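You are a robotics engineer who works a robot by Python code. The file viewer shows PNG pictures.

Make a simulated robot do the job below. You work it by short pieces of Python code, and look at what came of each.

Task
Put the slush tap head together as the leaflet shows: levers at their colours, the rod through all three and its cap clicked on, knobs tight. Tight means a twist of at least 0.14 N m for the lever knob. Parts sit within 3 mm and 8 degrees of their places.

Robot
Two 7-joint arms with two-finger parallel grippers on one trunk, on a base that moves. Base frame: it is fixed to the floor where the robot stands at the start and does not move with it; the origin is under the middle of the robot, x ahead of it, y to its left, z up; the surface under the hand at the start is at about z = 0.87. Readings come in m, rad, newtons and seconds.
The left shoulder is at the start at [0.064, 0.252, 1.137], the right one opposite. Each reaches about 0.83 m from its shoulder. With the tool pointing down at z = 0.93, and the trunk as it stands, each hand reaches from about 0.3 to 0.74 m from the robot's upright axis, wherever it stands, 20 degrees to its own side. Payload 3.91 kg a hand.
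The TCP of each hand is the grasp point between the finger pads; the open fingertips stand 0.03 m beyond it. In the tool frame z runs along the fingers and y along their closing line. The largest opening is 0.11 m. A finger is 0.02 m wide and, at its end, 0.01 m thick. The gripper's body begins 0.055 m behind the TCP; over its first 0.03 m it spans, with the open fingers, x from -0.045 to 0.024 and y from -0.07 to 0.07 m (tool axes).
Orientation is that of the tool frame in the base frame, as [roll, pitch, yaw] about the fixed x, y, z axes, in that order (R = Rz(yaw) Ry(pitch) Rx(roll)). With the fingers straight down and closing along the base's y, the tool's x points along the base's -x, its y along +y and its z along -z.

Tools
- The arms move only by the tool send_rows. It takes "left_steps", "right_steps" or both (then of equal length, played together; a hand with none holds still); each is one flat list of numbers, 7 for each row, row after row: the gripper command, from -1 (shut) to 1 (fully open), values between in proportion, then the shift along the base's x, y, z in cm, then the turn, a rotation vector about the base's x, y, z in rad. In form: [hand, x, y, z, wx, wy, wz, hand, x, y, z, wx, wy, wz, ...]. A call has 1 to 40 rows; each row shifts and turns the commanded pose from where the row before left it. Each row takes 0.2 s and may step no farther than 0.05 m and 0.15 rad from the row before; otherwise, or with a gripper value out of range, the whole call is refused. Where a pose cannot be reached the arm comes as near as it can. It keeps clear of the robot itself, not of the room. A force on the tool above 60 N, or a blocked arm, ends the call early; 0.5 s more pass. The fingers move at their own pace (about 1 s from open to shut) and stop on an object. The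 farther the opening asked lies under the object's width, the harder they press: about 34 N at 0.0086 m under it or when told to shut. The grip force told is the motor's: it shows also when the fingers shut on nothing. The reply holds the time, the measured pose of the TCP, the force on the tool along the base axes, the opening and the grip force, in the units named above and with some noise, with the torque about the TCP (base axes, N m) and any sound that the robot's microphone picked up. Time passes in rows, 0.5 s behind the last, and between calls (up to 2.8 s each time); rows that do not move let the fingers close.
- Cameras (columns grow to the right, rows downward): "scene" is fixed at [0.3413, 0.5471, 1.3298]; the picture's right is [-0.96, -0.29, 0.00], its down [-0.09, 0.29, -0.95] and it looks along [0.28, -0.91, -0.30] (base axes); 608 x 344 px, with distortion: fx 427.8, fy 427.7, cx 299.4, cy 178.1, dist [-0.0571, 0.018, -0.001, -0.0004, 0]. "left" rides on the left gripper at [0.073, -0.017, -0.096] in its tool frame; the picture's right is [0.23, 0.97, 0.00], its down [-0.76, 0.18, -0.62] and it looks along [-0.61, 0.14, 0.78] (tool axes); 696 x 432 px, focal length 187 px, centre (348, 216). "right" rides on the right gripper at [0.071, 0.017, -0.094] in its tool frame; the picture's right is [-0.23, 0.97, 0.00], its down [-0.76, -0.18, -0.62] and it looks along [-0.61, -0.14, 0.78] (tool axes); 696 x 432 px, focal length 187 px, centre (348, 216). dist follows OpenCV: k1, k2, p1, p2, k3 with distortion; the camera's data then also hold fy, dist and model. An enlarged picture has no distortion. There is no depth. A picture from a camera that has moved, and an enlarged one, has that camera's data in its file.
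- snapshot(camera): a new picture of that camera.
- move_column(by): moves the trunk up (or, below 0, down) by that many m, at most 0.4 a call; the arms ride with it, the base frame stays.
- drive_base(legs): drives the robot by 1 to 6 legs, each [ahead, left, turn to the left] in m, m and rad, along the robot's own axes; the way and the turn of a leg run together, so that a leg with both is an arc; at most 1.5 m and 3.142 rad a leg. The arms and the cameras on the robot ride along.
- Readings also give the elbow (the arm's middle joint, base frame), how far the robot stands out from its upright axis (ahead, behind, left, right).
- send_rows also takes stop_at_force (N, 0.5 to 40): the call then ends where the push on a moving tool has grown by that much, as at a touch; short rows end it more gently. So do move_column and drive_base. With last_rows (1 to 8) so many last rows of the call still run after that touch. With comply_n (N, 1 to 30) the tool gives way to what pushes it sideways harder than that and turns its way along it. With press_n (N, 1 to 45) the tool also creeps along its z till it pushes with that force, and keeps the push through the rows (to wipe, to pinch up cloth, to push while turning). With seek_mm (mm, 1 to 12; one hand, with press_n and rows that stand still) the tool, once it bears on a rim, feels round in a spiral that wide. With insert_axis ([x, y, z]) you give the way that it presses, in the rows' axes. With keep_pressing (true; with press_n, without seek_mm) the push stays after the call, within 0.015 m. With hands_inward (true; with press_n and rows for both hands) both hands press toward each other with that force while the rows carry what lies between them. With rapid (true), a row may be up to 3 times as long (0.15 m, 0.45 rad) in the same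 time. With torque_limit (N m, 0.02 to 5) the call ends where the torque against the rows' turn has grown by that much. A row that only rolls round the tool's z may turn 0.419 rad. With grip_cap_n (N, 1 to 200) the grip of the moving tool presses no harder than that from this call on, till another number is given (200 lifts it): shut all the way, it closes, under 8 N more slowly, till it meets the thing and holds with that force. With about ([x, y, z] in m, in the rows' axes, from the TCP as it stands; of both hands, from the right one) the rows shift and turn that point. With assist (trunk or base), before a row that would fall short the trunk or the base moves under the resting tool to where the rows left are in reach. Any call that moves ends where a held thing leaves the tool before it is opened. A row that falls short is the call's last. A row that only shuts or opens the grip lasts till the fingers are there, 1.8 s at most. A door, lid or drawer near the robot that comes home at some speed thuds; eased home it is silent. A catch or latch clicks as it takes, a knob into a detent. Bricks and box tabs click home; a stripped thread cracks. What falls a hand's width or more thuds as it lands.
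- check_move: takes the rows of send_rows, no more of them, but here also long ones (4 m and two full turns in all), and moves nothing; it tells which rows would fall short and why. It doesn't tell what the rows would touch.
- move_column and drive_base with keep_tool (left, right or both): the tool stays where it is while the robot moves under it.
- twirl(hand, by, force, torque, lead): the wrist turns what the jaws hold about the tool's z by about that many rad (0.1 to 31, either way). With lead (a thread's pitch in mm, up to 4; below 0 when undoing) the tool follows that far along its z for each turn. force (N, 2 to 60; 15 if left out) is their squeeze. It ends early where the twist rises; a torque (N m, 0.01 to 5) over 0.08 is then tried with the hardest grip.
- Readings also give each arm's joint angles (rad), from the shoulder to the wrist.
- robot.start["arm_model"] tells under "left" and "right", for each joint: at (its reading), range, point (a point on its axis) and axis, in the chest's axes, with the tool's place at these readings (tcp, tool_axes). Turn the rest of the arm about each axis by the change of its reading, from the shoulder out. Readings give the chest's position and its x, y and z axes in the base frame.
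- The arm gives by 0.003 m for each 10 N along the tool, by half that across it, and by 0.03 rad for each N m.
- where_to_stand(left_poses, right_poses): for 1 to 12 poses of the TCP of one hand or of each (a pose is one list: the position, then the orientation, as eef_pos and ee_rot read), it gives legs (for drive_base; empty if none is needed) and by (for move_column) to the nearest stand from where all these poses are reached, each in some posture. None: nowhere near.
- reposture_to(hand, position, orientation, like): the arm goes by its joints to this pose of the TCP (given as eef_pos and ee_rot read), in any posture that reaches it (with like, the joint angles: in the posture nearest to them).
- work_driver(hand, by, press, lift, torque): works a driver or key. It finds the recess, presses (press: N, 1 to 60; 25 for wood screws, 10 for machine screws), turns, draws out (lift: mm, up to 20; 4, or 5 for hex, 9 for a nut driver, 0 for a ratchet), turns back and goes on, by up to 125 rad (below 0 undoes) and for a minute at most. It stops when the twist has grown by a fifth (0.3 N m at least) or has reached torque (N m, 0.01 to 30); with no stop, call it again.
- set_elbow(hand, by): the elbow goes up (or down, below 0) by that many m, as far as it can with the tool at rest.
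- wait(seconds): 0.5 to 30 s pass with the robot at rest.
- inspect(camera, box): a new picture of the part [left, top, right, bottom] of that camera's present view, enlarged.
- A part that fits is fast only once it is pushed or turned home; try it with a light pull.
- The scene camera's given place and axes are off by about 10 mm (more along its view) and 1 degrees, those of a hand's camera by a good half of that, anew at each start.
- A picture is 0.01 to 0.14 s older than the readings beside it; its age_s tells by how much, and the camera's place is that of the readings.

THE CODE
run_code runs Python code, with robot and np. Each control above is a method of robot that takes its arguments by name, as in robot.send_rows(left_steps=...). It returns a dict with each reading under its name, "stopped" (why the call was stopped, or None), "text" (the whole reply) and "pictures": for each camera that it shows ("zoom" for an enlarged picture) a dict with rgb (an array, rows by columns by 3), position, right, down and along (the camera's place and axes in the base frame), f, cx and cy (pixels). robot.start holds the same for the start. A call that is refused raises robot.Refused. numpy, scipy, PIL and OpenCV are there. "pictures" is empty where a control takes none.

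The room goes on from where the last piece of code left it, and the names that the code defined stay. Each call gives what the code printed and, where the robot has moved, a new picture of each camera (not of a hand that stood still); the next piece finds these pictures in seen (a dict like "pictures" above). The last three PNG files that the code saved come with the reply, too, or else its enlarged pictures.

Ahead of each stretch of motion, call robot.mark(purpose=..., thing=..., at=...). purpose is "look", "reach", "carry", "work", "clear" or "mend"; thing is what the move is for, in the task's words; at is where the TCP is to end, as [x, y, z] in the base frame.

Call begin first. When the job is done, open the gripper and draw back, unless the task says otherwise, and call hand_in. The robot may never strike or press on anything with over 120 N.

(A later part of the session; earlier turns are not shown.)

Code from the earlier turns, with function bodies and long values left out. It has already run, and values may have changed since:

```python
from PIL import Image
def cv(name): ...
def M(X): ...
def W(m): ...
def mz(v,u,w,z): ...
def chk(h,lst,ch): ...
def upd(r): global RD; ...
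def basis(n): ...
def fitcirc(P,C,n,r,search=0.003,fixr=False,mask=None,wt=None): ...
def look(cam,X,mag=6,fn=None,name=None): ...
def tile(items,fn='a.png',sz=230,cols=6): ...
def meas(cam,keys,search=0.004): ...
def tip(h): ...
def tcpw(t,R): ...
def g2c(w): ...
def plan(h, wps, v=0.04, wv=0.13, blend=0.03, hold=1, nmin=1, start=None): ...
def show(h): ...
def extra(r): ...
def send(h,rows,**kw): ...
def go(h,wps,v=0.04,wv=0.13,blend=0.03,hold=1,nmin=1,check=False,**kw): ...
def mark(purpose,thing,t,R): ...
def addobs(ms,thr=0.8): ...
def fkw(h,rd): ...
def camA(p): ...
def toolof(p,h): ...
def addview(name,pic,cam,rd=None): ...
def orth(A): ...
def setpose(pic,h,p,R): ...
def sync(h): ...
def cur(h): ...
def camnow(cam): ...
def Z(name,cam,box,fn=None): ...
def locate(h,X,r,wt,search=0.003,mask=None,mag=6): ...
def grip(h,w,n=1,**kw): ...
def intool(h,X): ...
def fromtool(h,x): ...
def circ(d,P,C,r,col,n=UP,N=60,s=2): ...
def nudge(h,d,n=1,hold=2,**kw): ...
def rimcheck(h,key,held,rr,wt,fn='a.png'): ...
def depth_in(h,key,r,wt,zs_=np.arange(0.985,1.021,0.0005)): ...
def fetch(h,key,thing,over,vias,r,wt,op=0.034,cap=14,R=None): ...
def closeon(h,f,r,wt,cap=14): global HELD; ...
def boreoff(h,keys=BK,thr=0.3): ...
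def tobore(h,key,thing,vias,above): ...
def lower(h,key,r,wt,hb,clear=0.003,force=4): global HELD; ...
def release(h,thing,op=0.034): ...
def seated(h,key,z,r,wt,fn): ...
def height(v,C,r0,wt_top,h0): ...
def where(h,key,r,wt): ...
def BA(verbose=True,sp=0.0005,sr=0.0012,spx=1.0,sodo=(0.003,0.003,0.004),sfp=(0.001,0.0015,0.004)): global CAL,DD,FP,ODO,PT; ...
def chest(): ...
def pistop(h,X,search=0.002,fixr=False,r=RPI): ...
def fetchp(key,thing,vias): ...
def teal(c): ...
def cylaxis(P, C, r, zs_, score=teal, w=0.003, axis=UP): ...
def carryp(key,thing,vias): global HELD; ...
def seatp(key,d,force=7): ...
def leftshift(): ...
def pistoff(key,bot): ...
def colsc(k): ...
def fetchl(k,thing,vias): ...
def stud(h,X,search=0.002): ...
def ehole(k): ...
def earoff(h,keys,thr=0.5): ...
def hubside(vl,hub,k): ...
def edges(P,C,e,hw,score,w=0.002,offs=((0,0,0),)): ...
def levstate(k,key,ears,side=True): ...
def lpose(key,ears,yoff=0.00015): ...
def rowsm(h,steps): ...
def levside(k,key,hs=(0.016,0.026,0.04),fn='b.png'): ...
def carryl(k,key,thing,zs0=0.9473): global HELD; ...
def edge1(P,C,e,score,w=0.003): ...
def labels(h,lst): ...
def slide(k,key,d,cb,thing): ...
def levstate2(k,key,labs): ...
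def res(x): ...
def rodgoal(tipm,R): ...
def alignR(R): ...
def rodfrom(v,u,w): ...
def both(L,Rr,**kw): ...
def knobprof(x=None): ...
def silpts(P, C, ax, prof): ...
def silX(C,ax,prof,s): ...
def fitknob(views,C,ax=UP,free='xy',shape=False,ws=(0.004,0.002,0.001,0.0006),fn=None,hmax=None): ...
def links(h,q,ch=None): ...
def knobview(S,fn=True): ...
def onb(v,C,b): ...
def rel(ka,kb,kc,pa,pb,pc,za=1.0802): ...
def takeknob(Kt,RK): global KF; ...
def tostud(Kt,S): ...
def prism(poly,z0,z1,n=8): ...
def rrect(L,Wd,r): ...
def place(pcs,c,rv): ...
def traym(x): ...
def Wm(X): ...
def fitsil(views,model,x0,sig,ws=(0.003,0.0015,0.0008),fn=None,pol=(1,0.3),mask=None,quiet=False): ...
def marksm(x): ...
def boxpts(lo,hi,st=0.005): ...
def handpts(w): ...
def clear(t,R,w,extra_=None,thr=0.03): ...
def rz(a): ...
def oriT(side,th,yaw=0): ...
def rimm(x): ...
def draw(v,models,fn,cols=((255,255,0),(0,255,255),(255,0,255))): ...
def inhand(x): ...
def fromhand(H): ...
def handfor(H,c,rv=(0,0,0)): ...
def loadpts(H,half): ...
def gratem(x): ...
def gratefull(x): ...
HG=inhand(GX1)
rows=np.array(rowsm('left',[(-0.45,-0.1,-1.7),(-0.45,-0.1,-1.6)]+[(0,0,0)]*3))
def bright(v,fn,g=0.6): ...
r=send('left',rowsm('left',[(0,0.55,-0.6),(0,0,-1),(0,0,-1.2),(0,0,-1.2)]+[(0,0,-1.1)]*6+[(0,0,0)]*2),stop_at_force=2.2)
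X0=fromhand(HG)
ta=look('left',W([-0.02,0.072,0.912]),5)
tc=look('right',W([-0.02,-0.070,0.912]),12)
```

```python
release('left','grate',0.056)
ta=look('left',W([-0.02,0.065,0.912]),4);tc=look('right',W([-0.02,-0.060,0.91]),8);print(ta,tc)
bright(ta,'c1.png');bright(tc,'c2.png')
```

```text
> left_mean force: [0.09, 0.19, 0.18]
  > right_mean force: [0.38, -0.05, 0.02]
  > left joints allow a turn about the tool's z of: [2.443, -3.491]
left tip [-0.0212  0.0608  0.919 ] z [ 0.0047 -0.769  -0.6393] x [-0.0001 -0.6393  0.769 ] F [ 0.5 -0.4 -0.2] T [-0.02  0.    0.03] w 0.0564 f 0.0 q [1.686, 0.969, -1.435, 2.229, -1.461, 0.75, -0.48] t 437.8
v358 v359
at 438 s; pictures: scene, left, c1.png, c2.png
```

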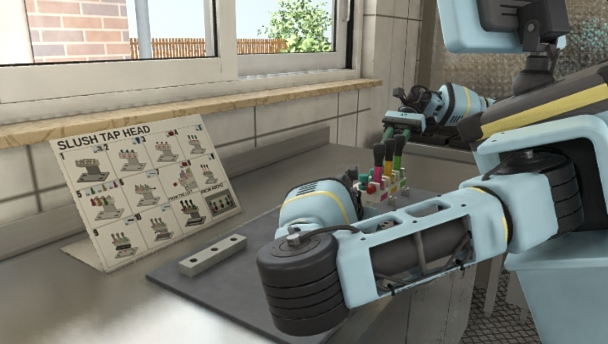

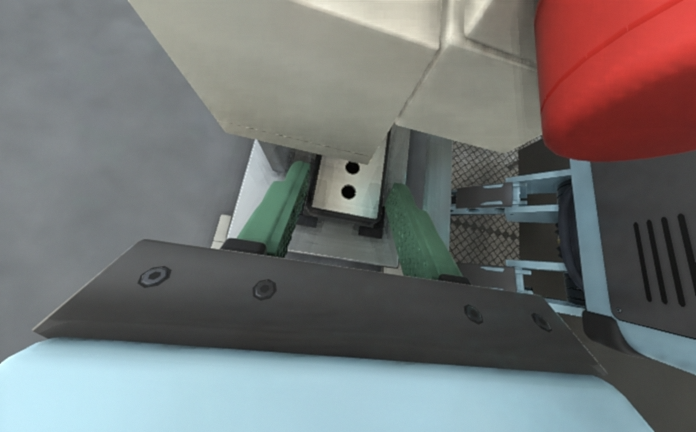

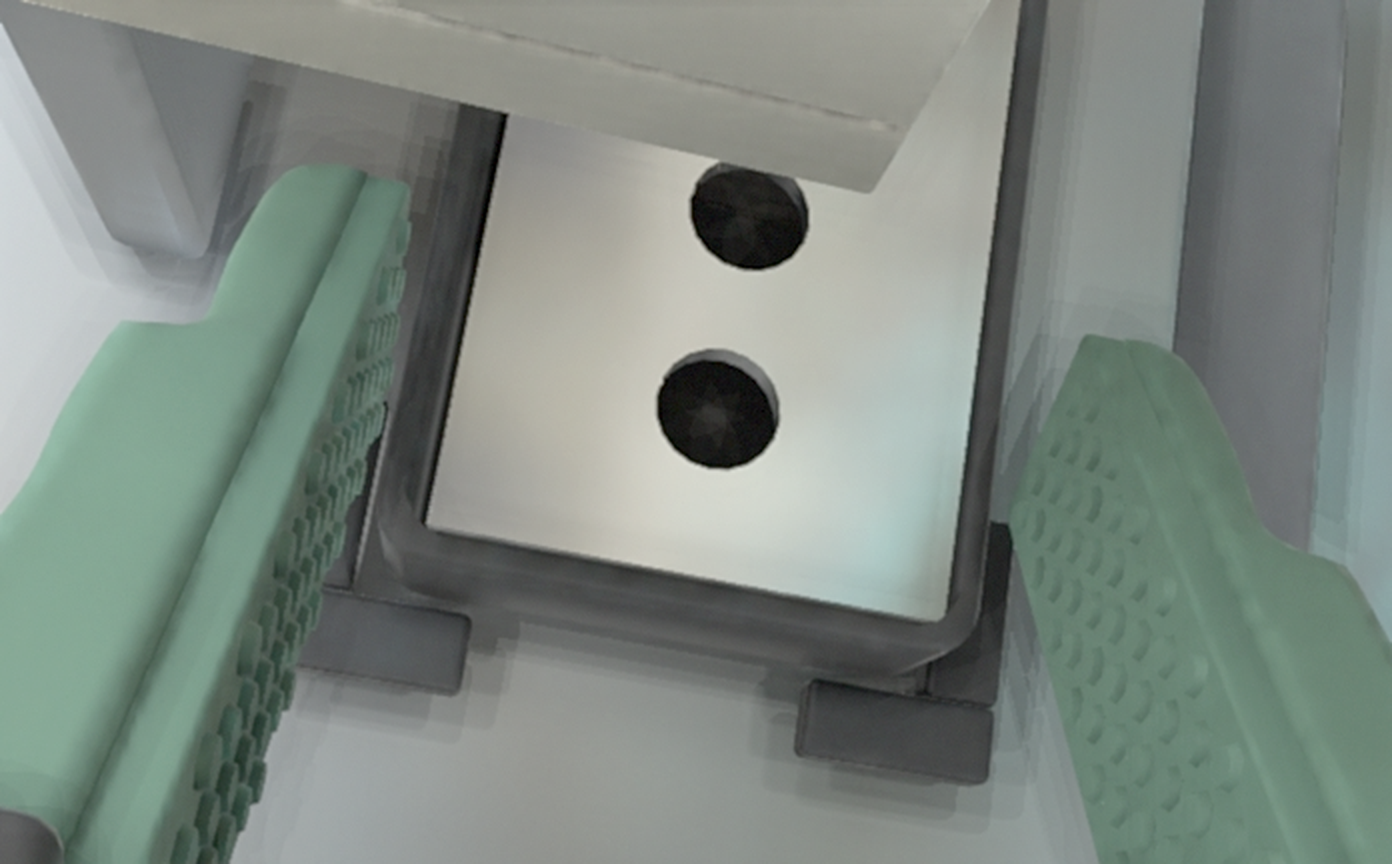

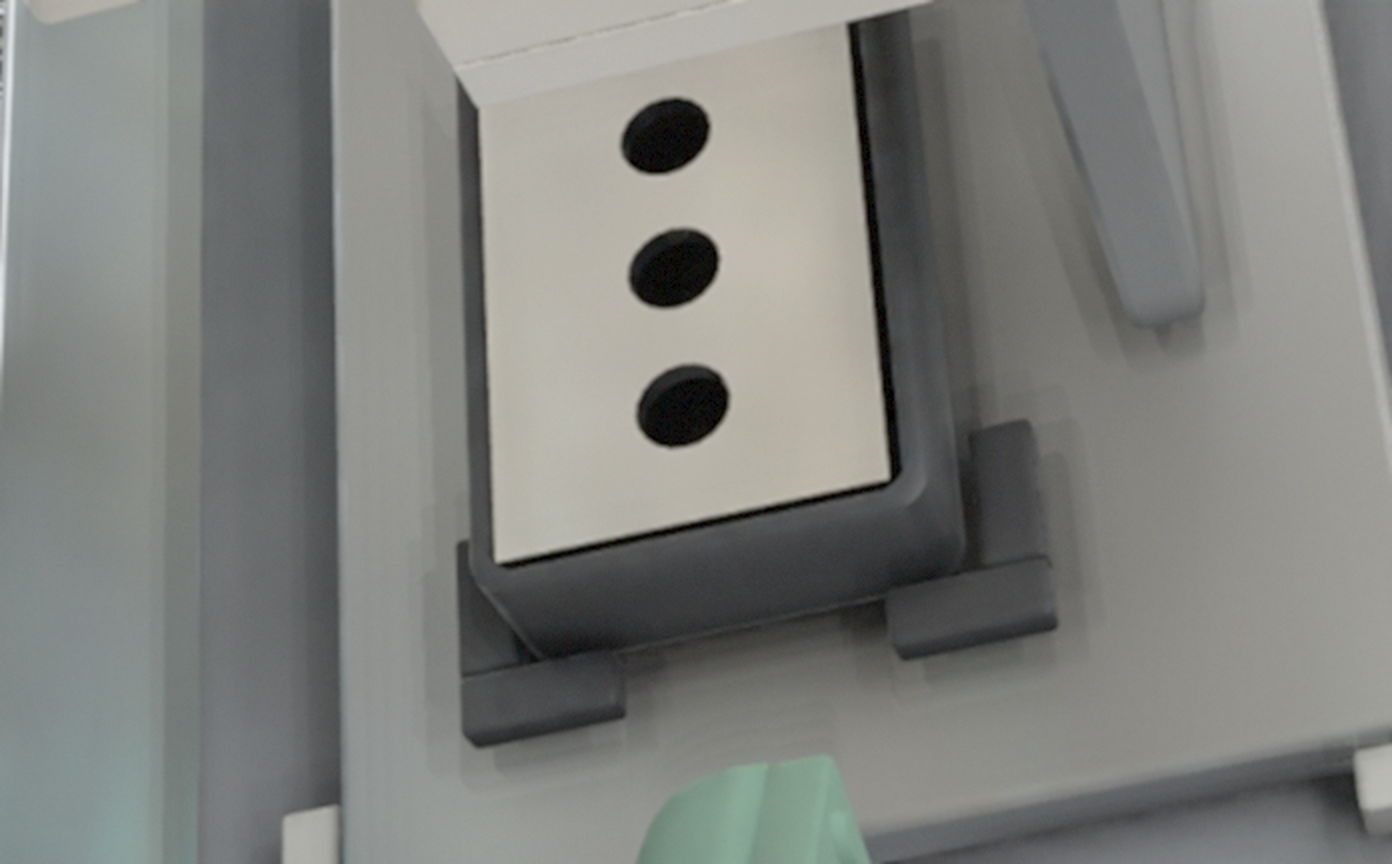

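```python
t0=tip('left');R0=cur('left')[1]
wl=[(t0+[0,0.012,0.005],R0,0.06),(t0+[0,0.06,0.015],R0,0.07),([-0.03,0.235,0.975],oriT(90,65),0.08)]
c=go('left',wl,check=True,blend=0.015,v=0.03)
mark('clear','grate',wl[-1][0],wl[-1][1])
go('left',wl,blend=0.015,v=0.03,hold=2)
fa_=look('left',W([-0.02,0.03,1.0]),1.7,'c1.png');fb_=look('right',W([-0.02,-0.03,1.02]),1.9,'c2.png');fc_=look('scene',W([-0.02,0.0,1.0]),2.6,'c3.png');print(fa_,fb_,fc_)
```

```text
9 rows; every row is in reach
  > left_mean force: [-0.31, -0.11, 0.34]
  > right_mean force: [-0.3, -0.05, -0.5]
  > left joints allow a turn about the tool's z of: [1.571, -4.363]
left tip [-0.0297  0.2348  0.9754] z [ 0.0008 -0.9055 -0.4243] x [-0.0058 -0.4243  0.9055] F [-0.1  0.6 -0.3] T [-0.01 -0.01  0.01] w 0.0796 f 0.0 q [1.456, 1.485, -1.183, 2.096, -0.576, 0.958, -1.438] t 439.9
v360 v361 v362
at 440 s; pictures: scene, left, c1.png, c2.png, c3.png
```

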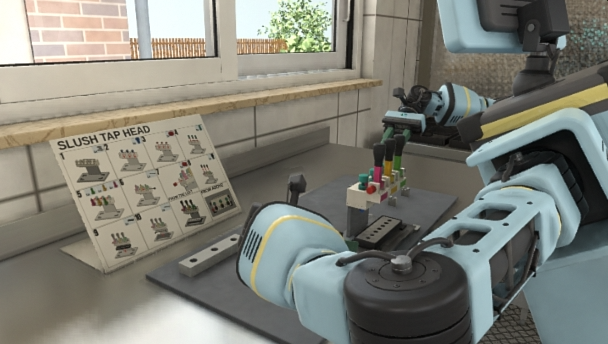

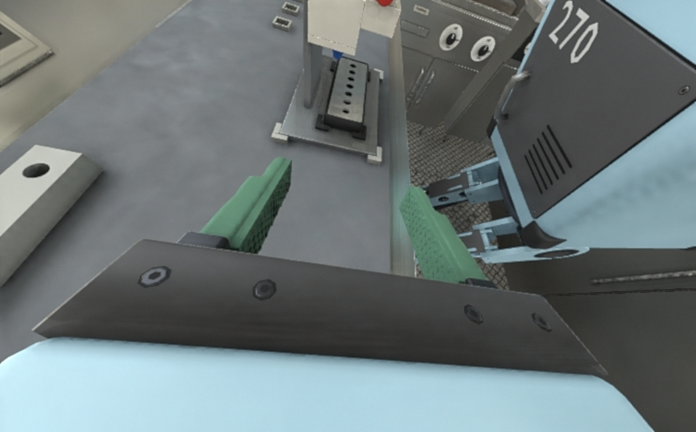

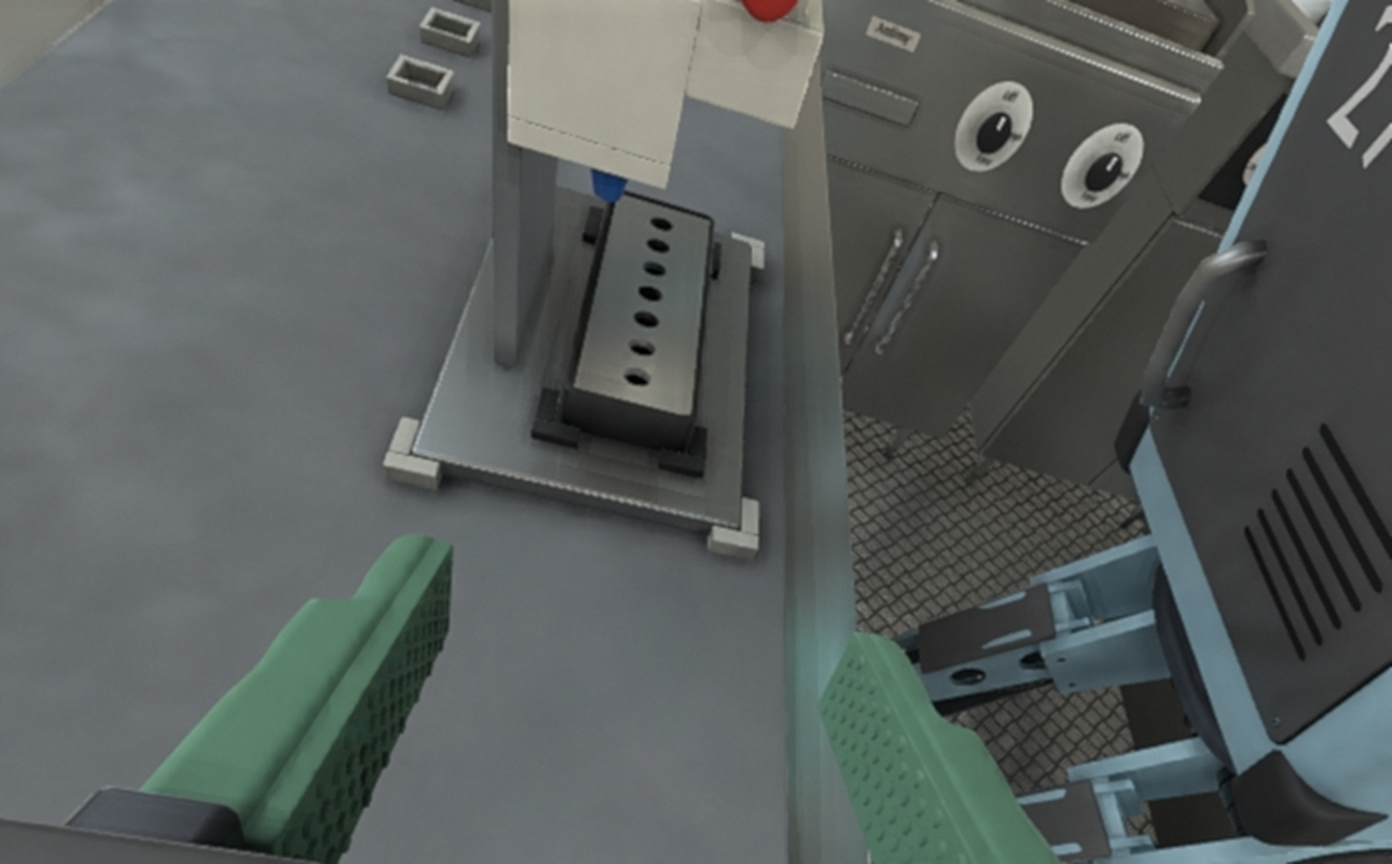

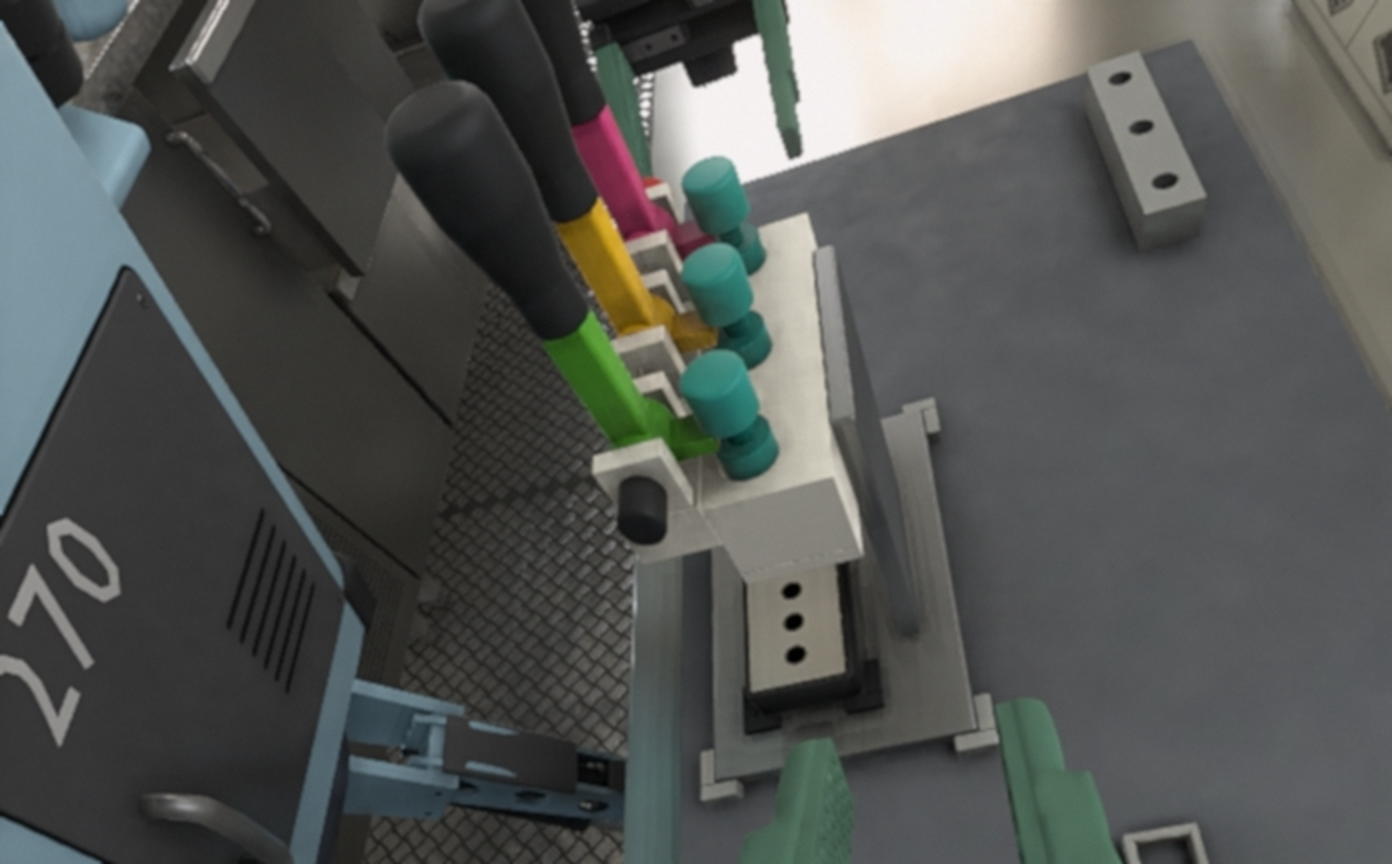

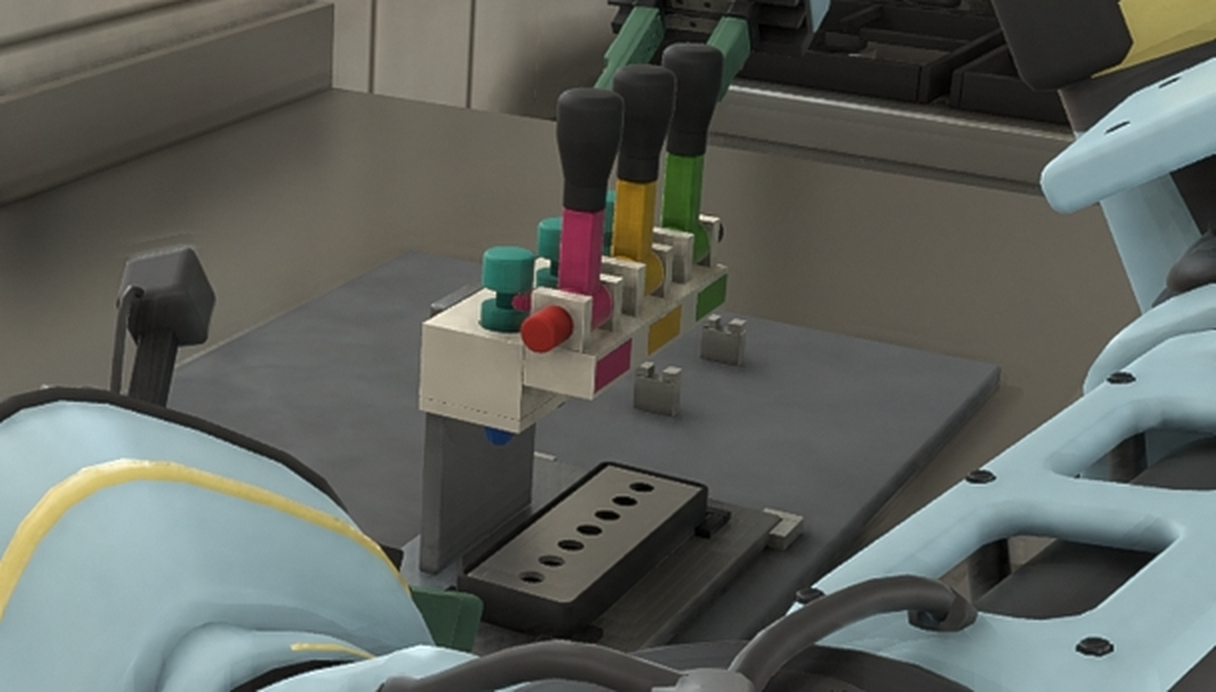

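```python
g1=look('left',W([-0.02,0.01,0.905]),3.5);g2=look('scene',W([-0.02,0.0,0.905]),7);g3=look('right',W([-0.02,-0.06,0.905]),7)
GF=fitsil([g1,g2,g3,ta],gratem,[-0.0205,0.002,0.8955,0,0,0,0.151,0.048,0.015],[.005,.005,.005,.05,.05,.05,0,0,0],ws=(0.002,0.001,0.0006),pol=(0,1),fn='c1.png')
ks=look('scene',W([-0.032,0.0,1.09]),7);kr=look('right',W([-0.032,-0.03,1.095]),3.5)
for b in(0.0568,0.0018,-0.0532): fitknob([ks,kr],W([-0.0315,b,1.0802]),free='xyzt',ws=(0.002,0.001,0.0006))
Z('leaf_end','scene',[95,175,245,262],'c2.png')
look('scene',W([-0.02,0.05,1.02]),8,'c3.png')
```

```text
fit [-0.0218, 0.0026, 0.896, -0.0007, -0.0094, -0.0019, 0.151, 0.048, 0.015] inl 0.93
 knob foot [-0.0323  0.0569  1.0798] axis [-0.029  0.058  0.998] kp  inl 0.62
 knob foot [-0.0326  0.0052  1.0802] axis [ 0.023 -0.08   0.997] kp  inl 0.63
 knob foot [-0.0324 -0.0504  1.0799] axis [-0.018 -0.009  1.   ] kp  inl 0.63
at 440 s; pictures: c1.png, c2.png, c3.png
```

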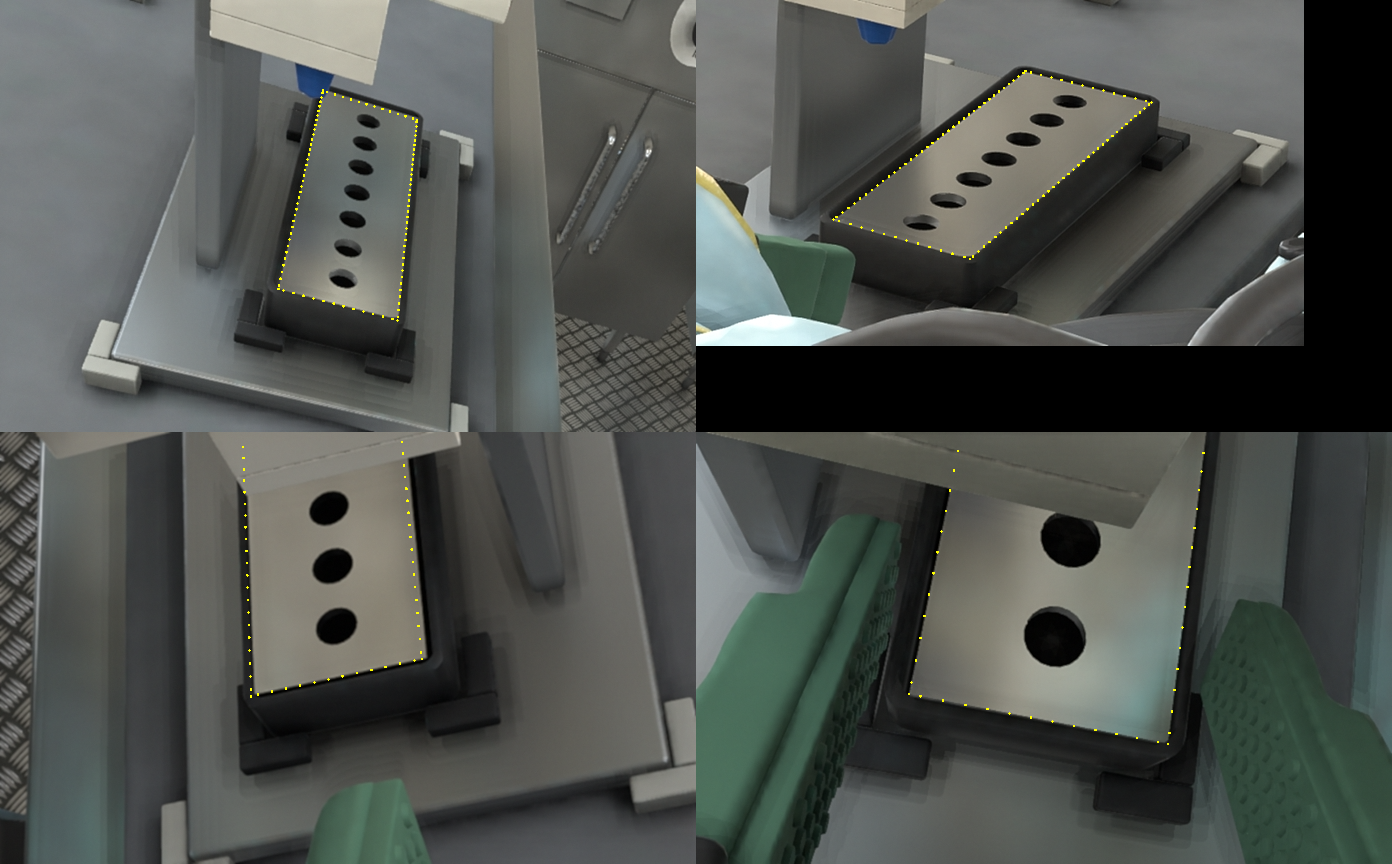

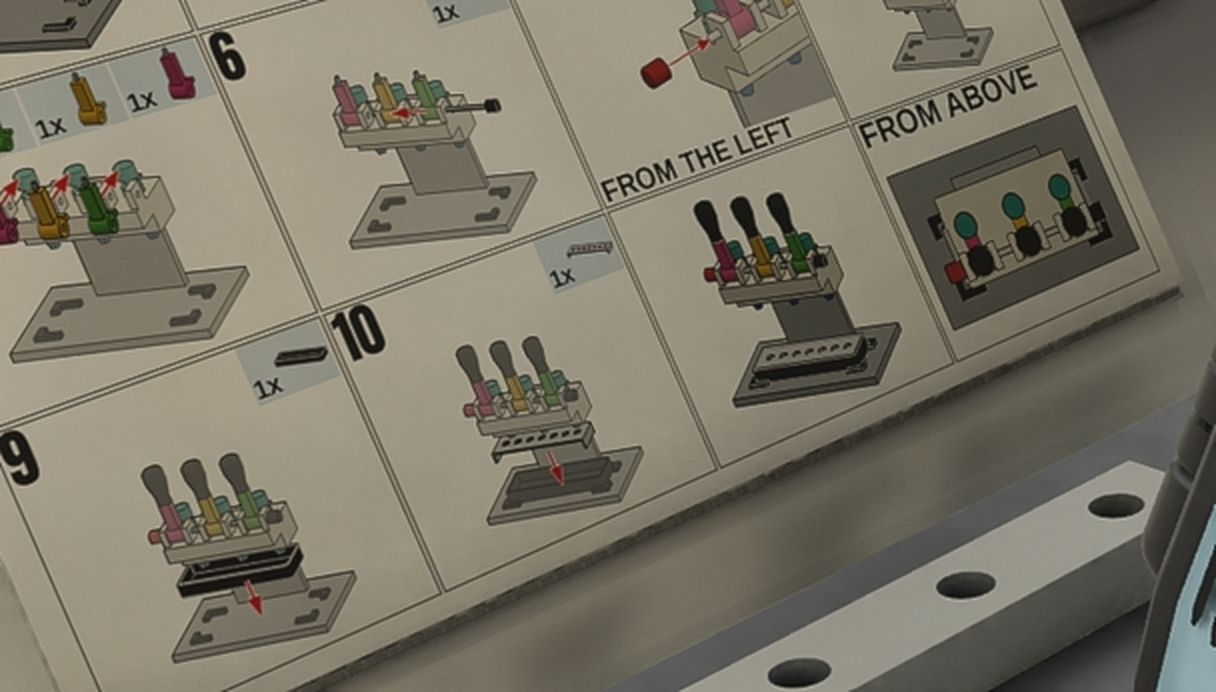

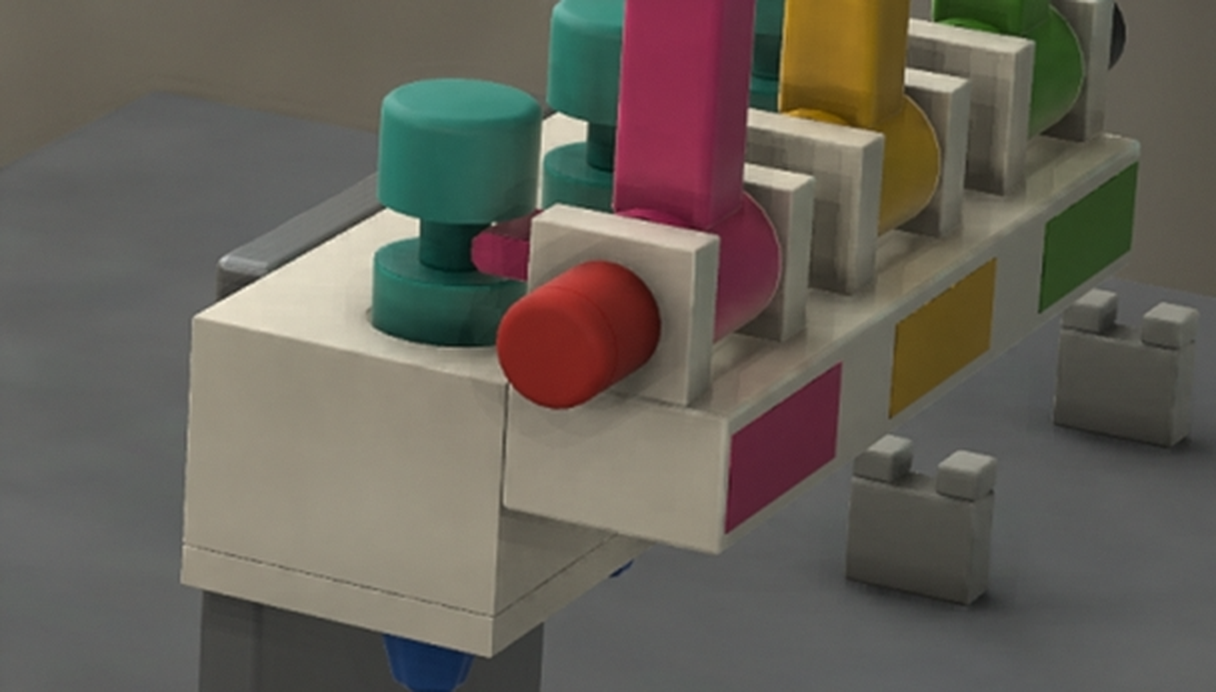

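Request:
hand_in()

```text
Handed in.
```

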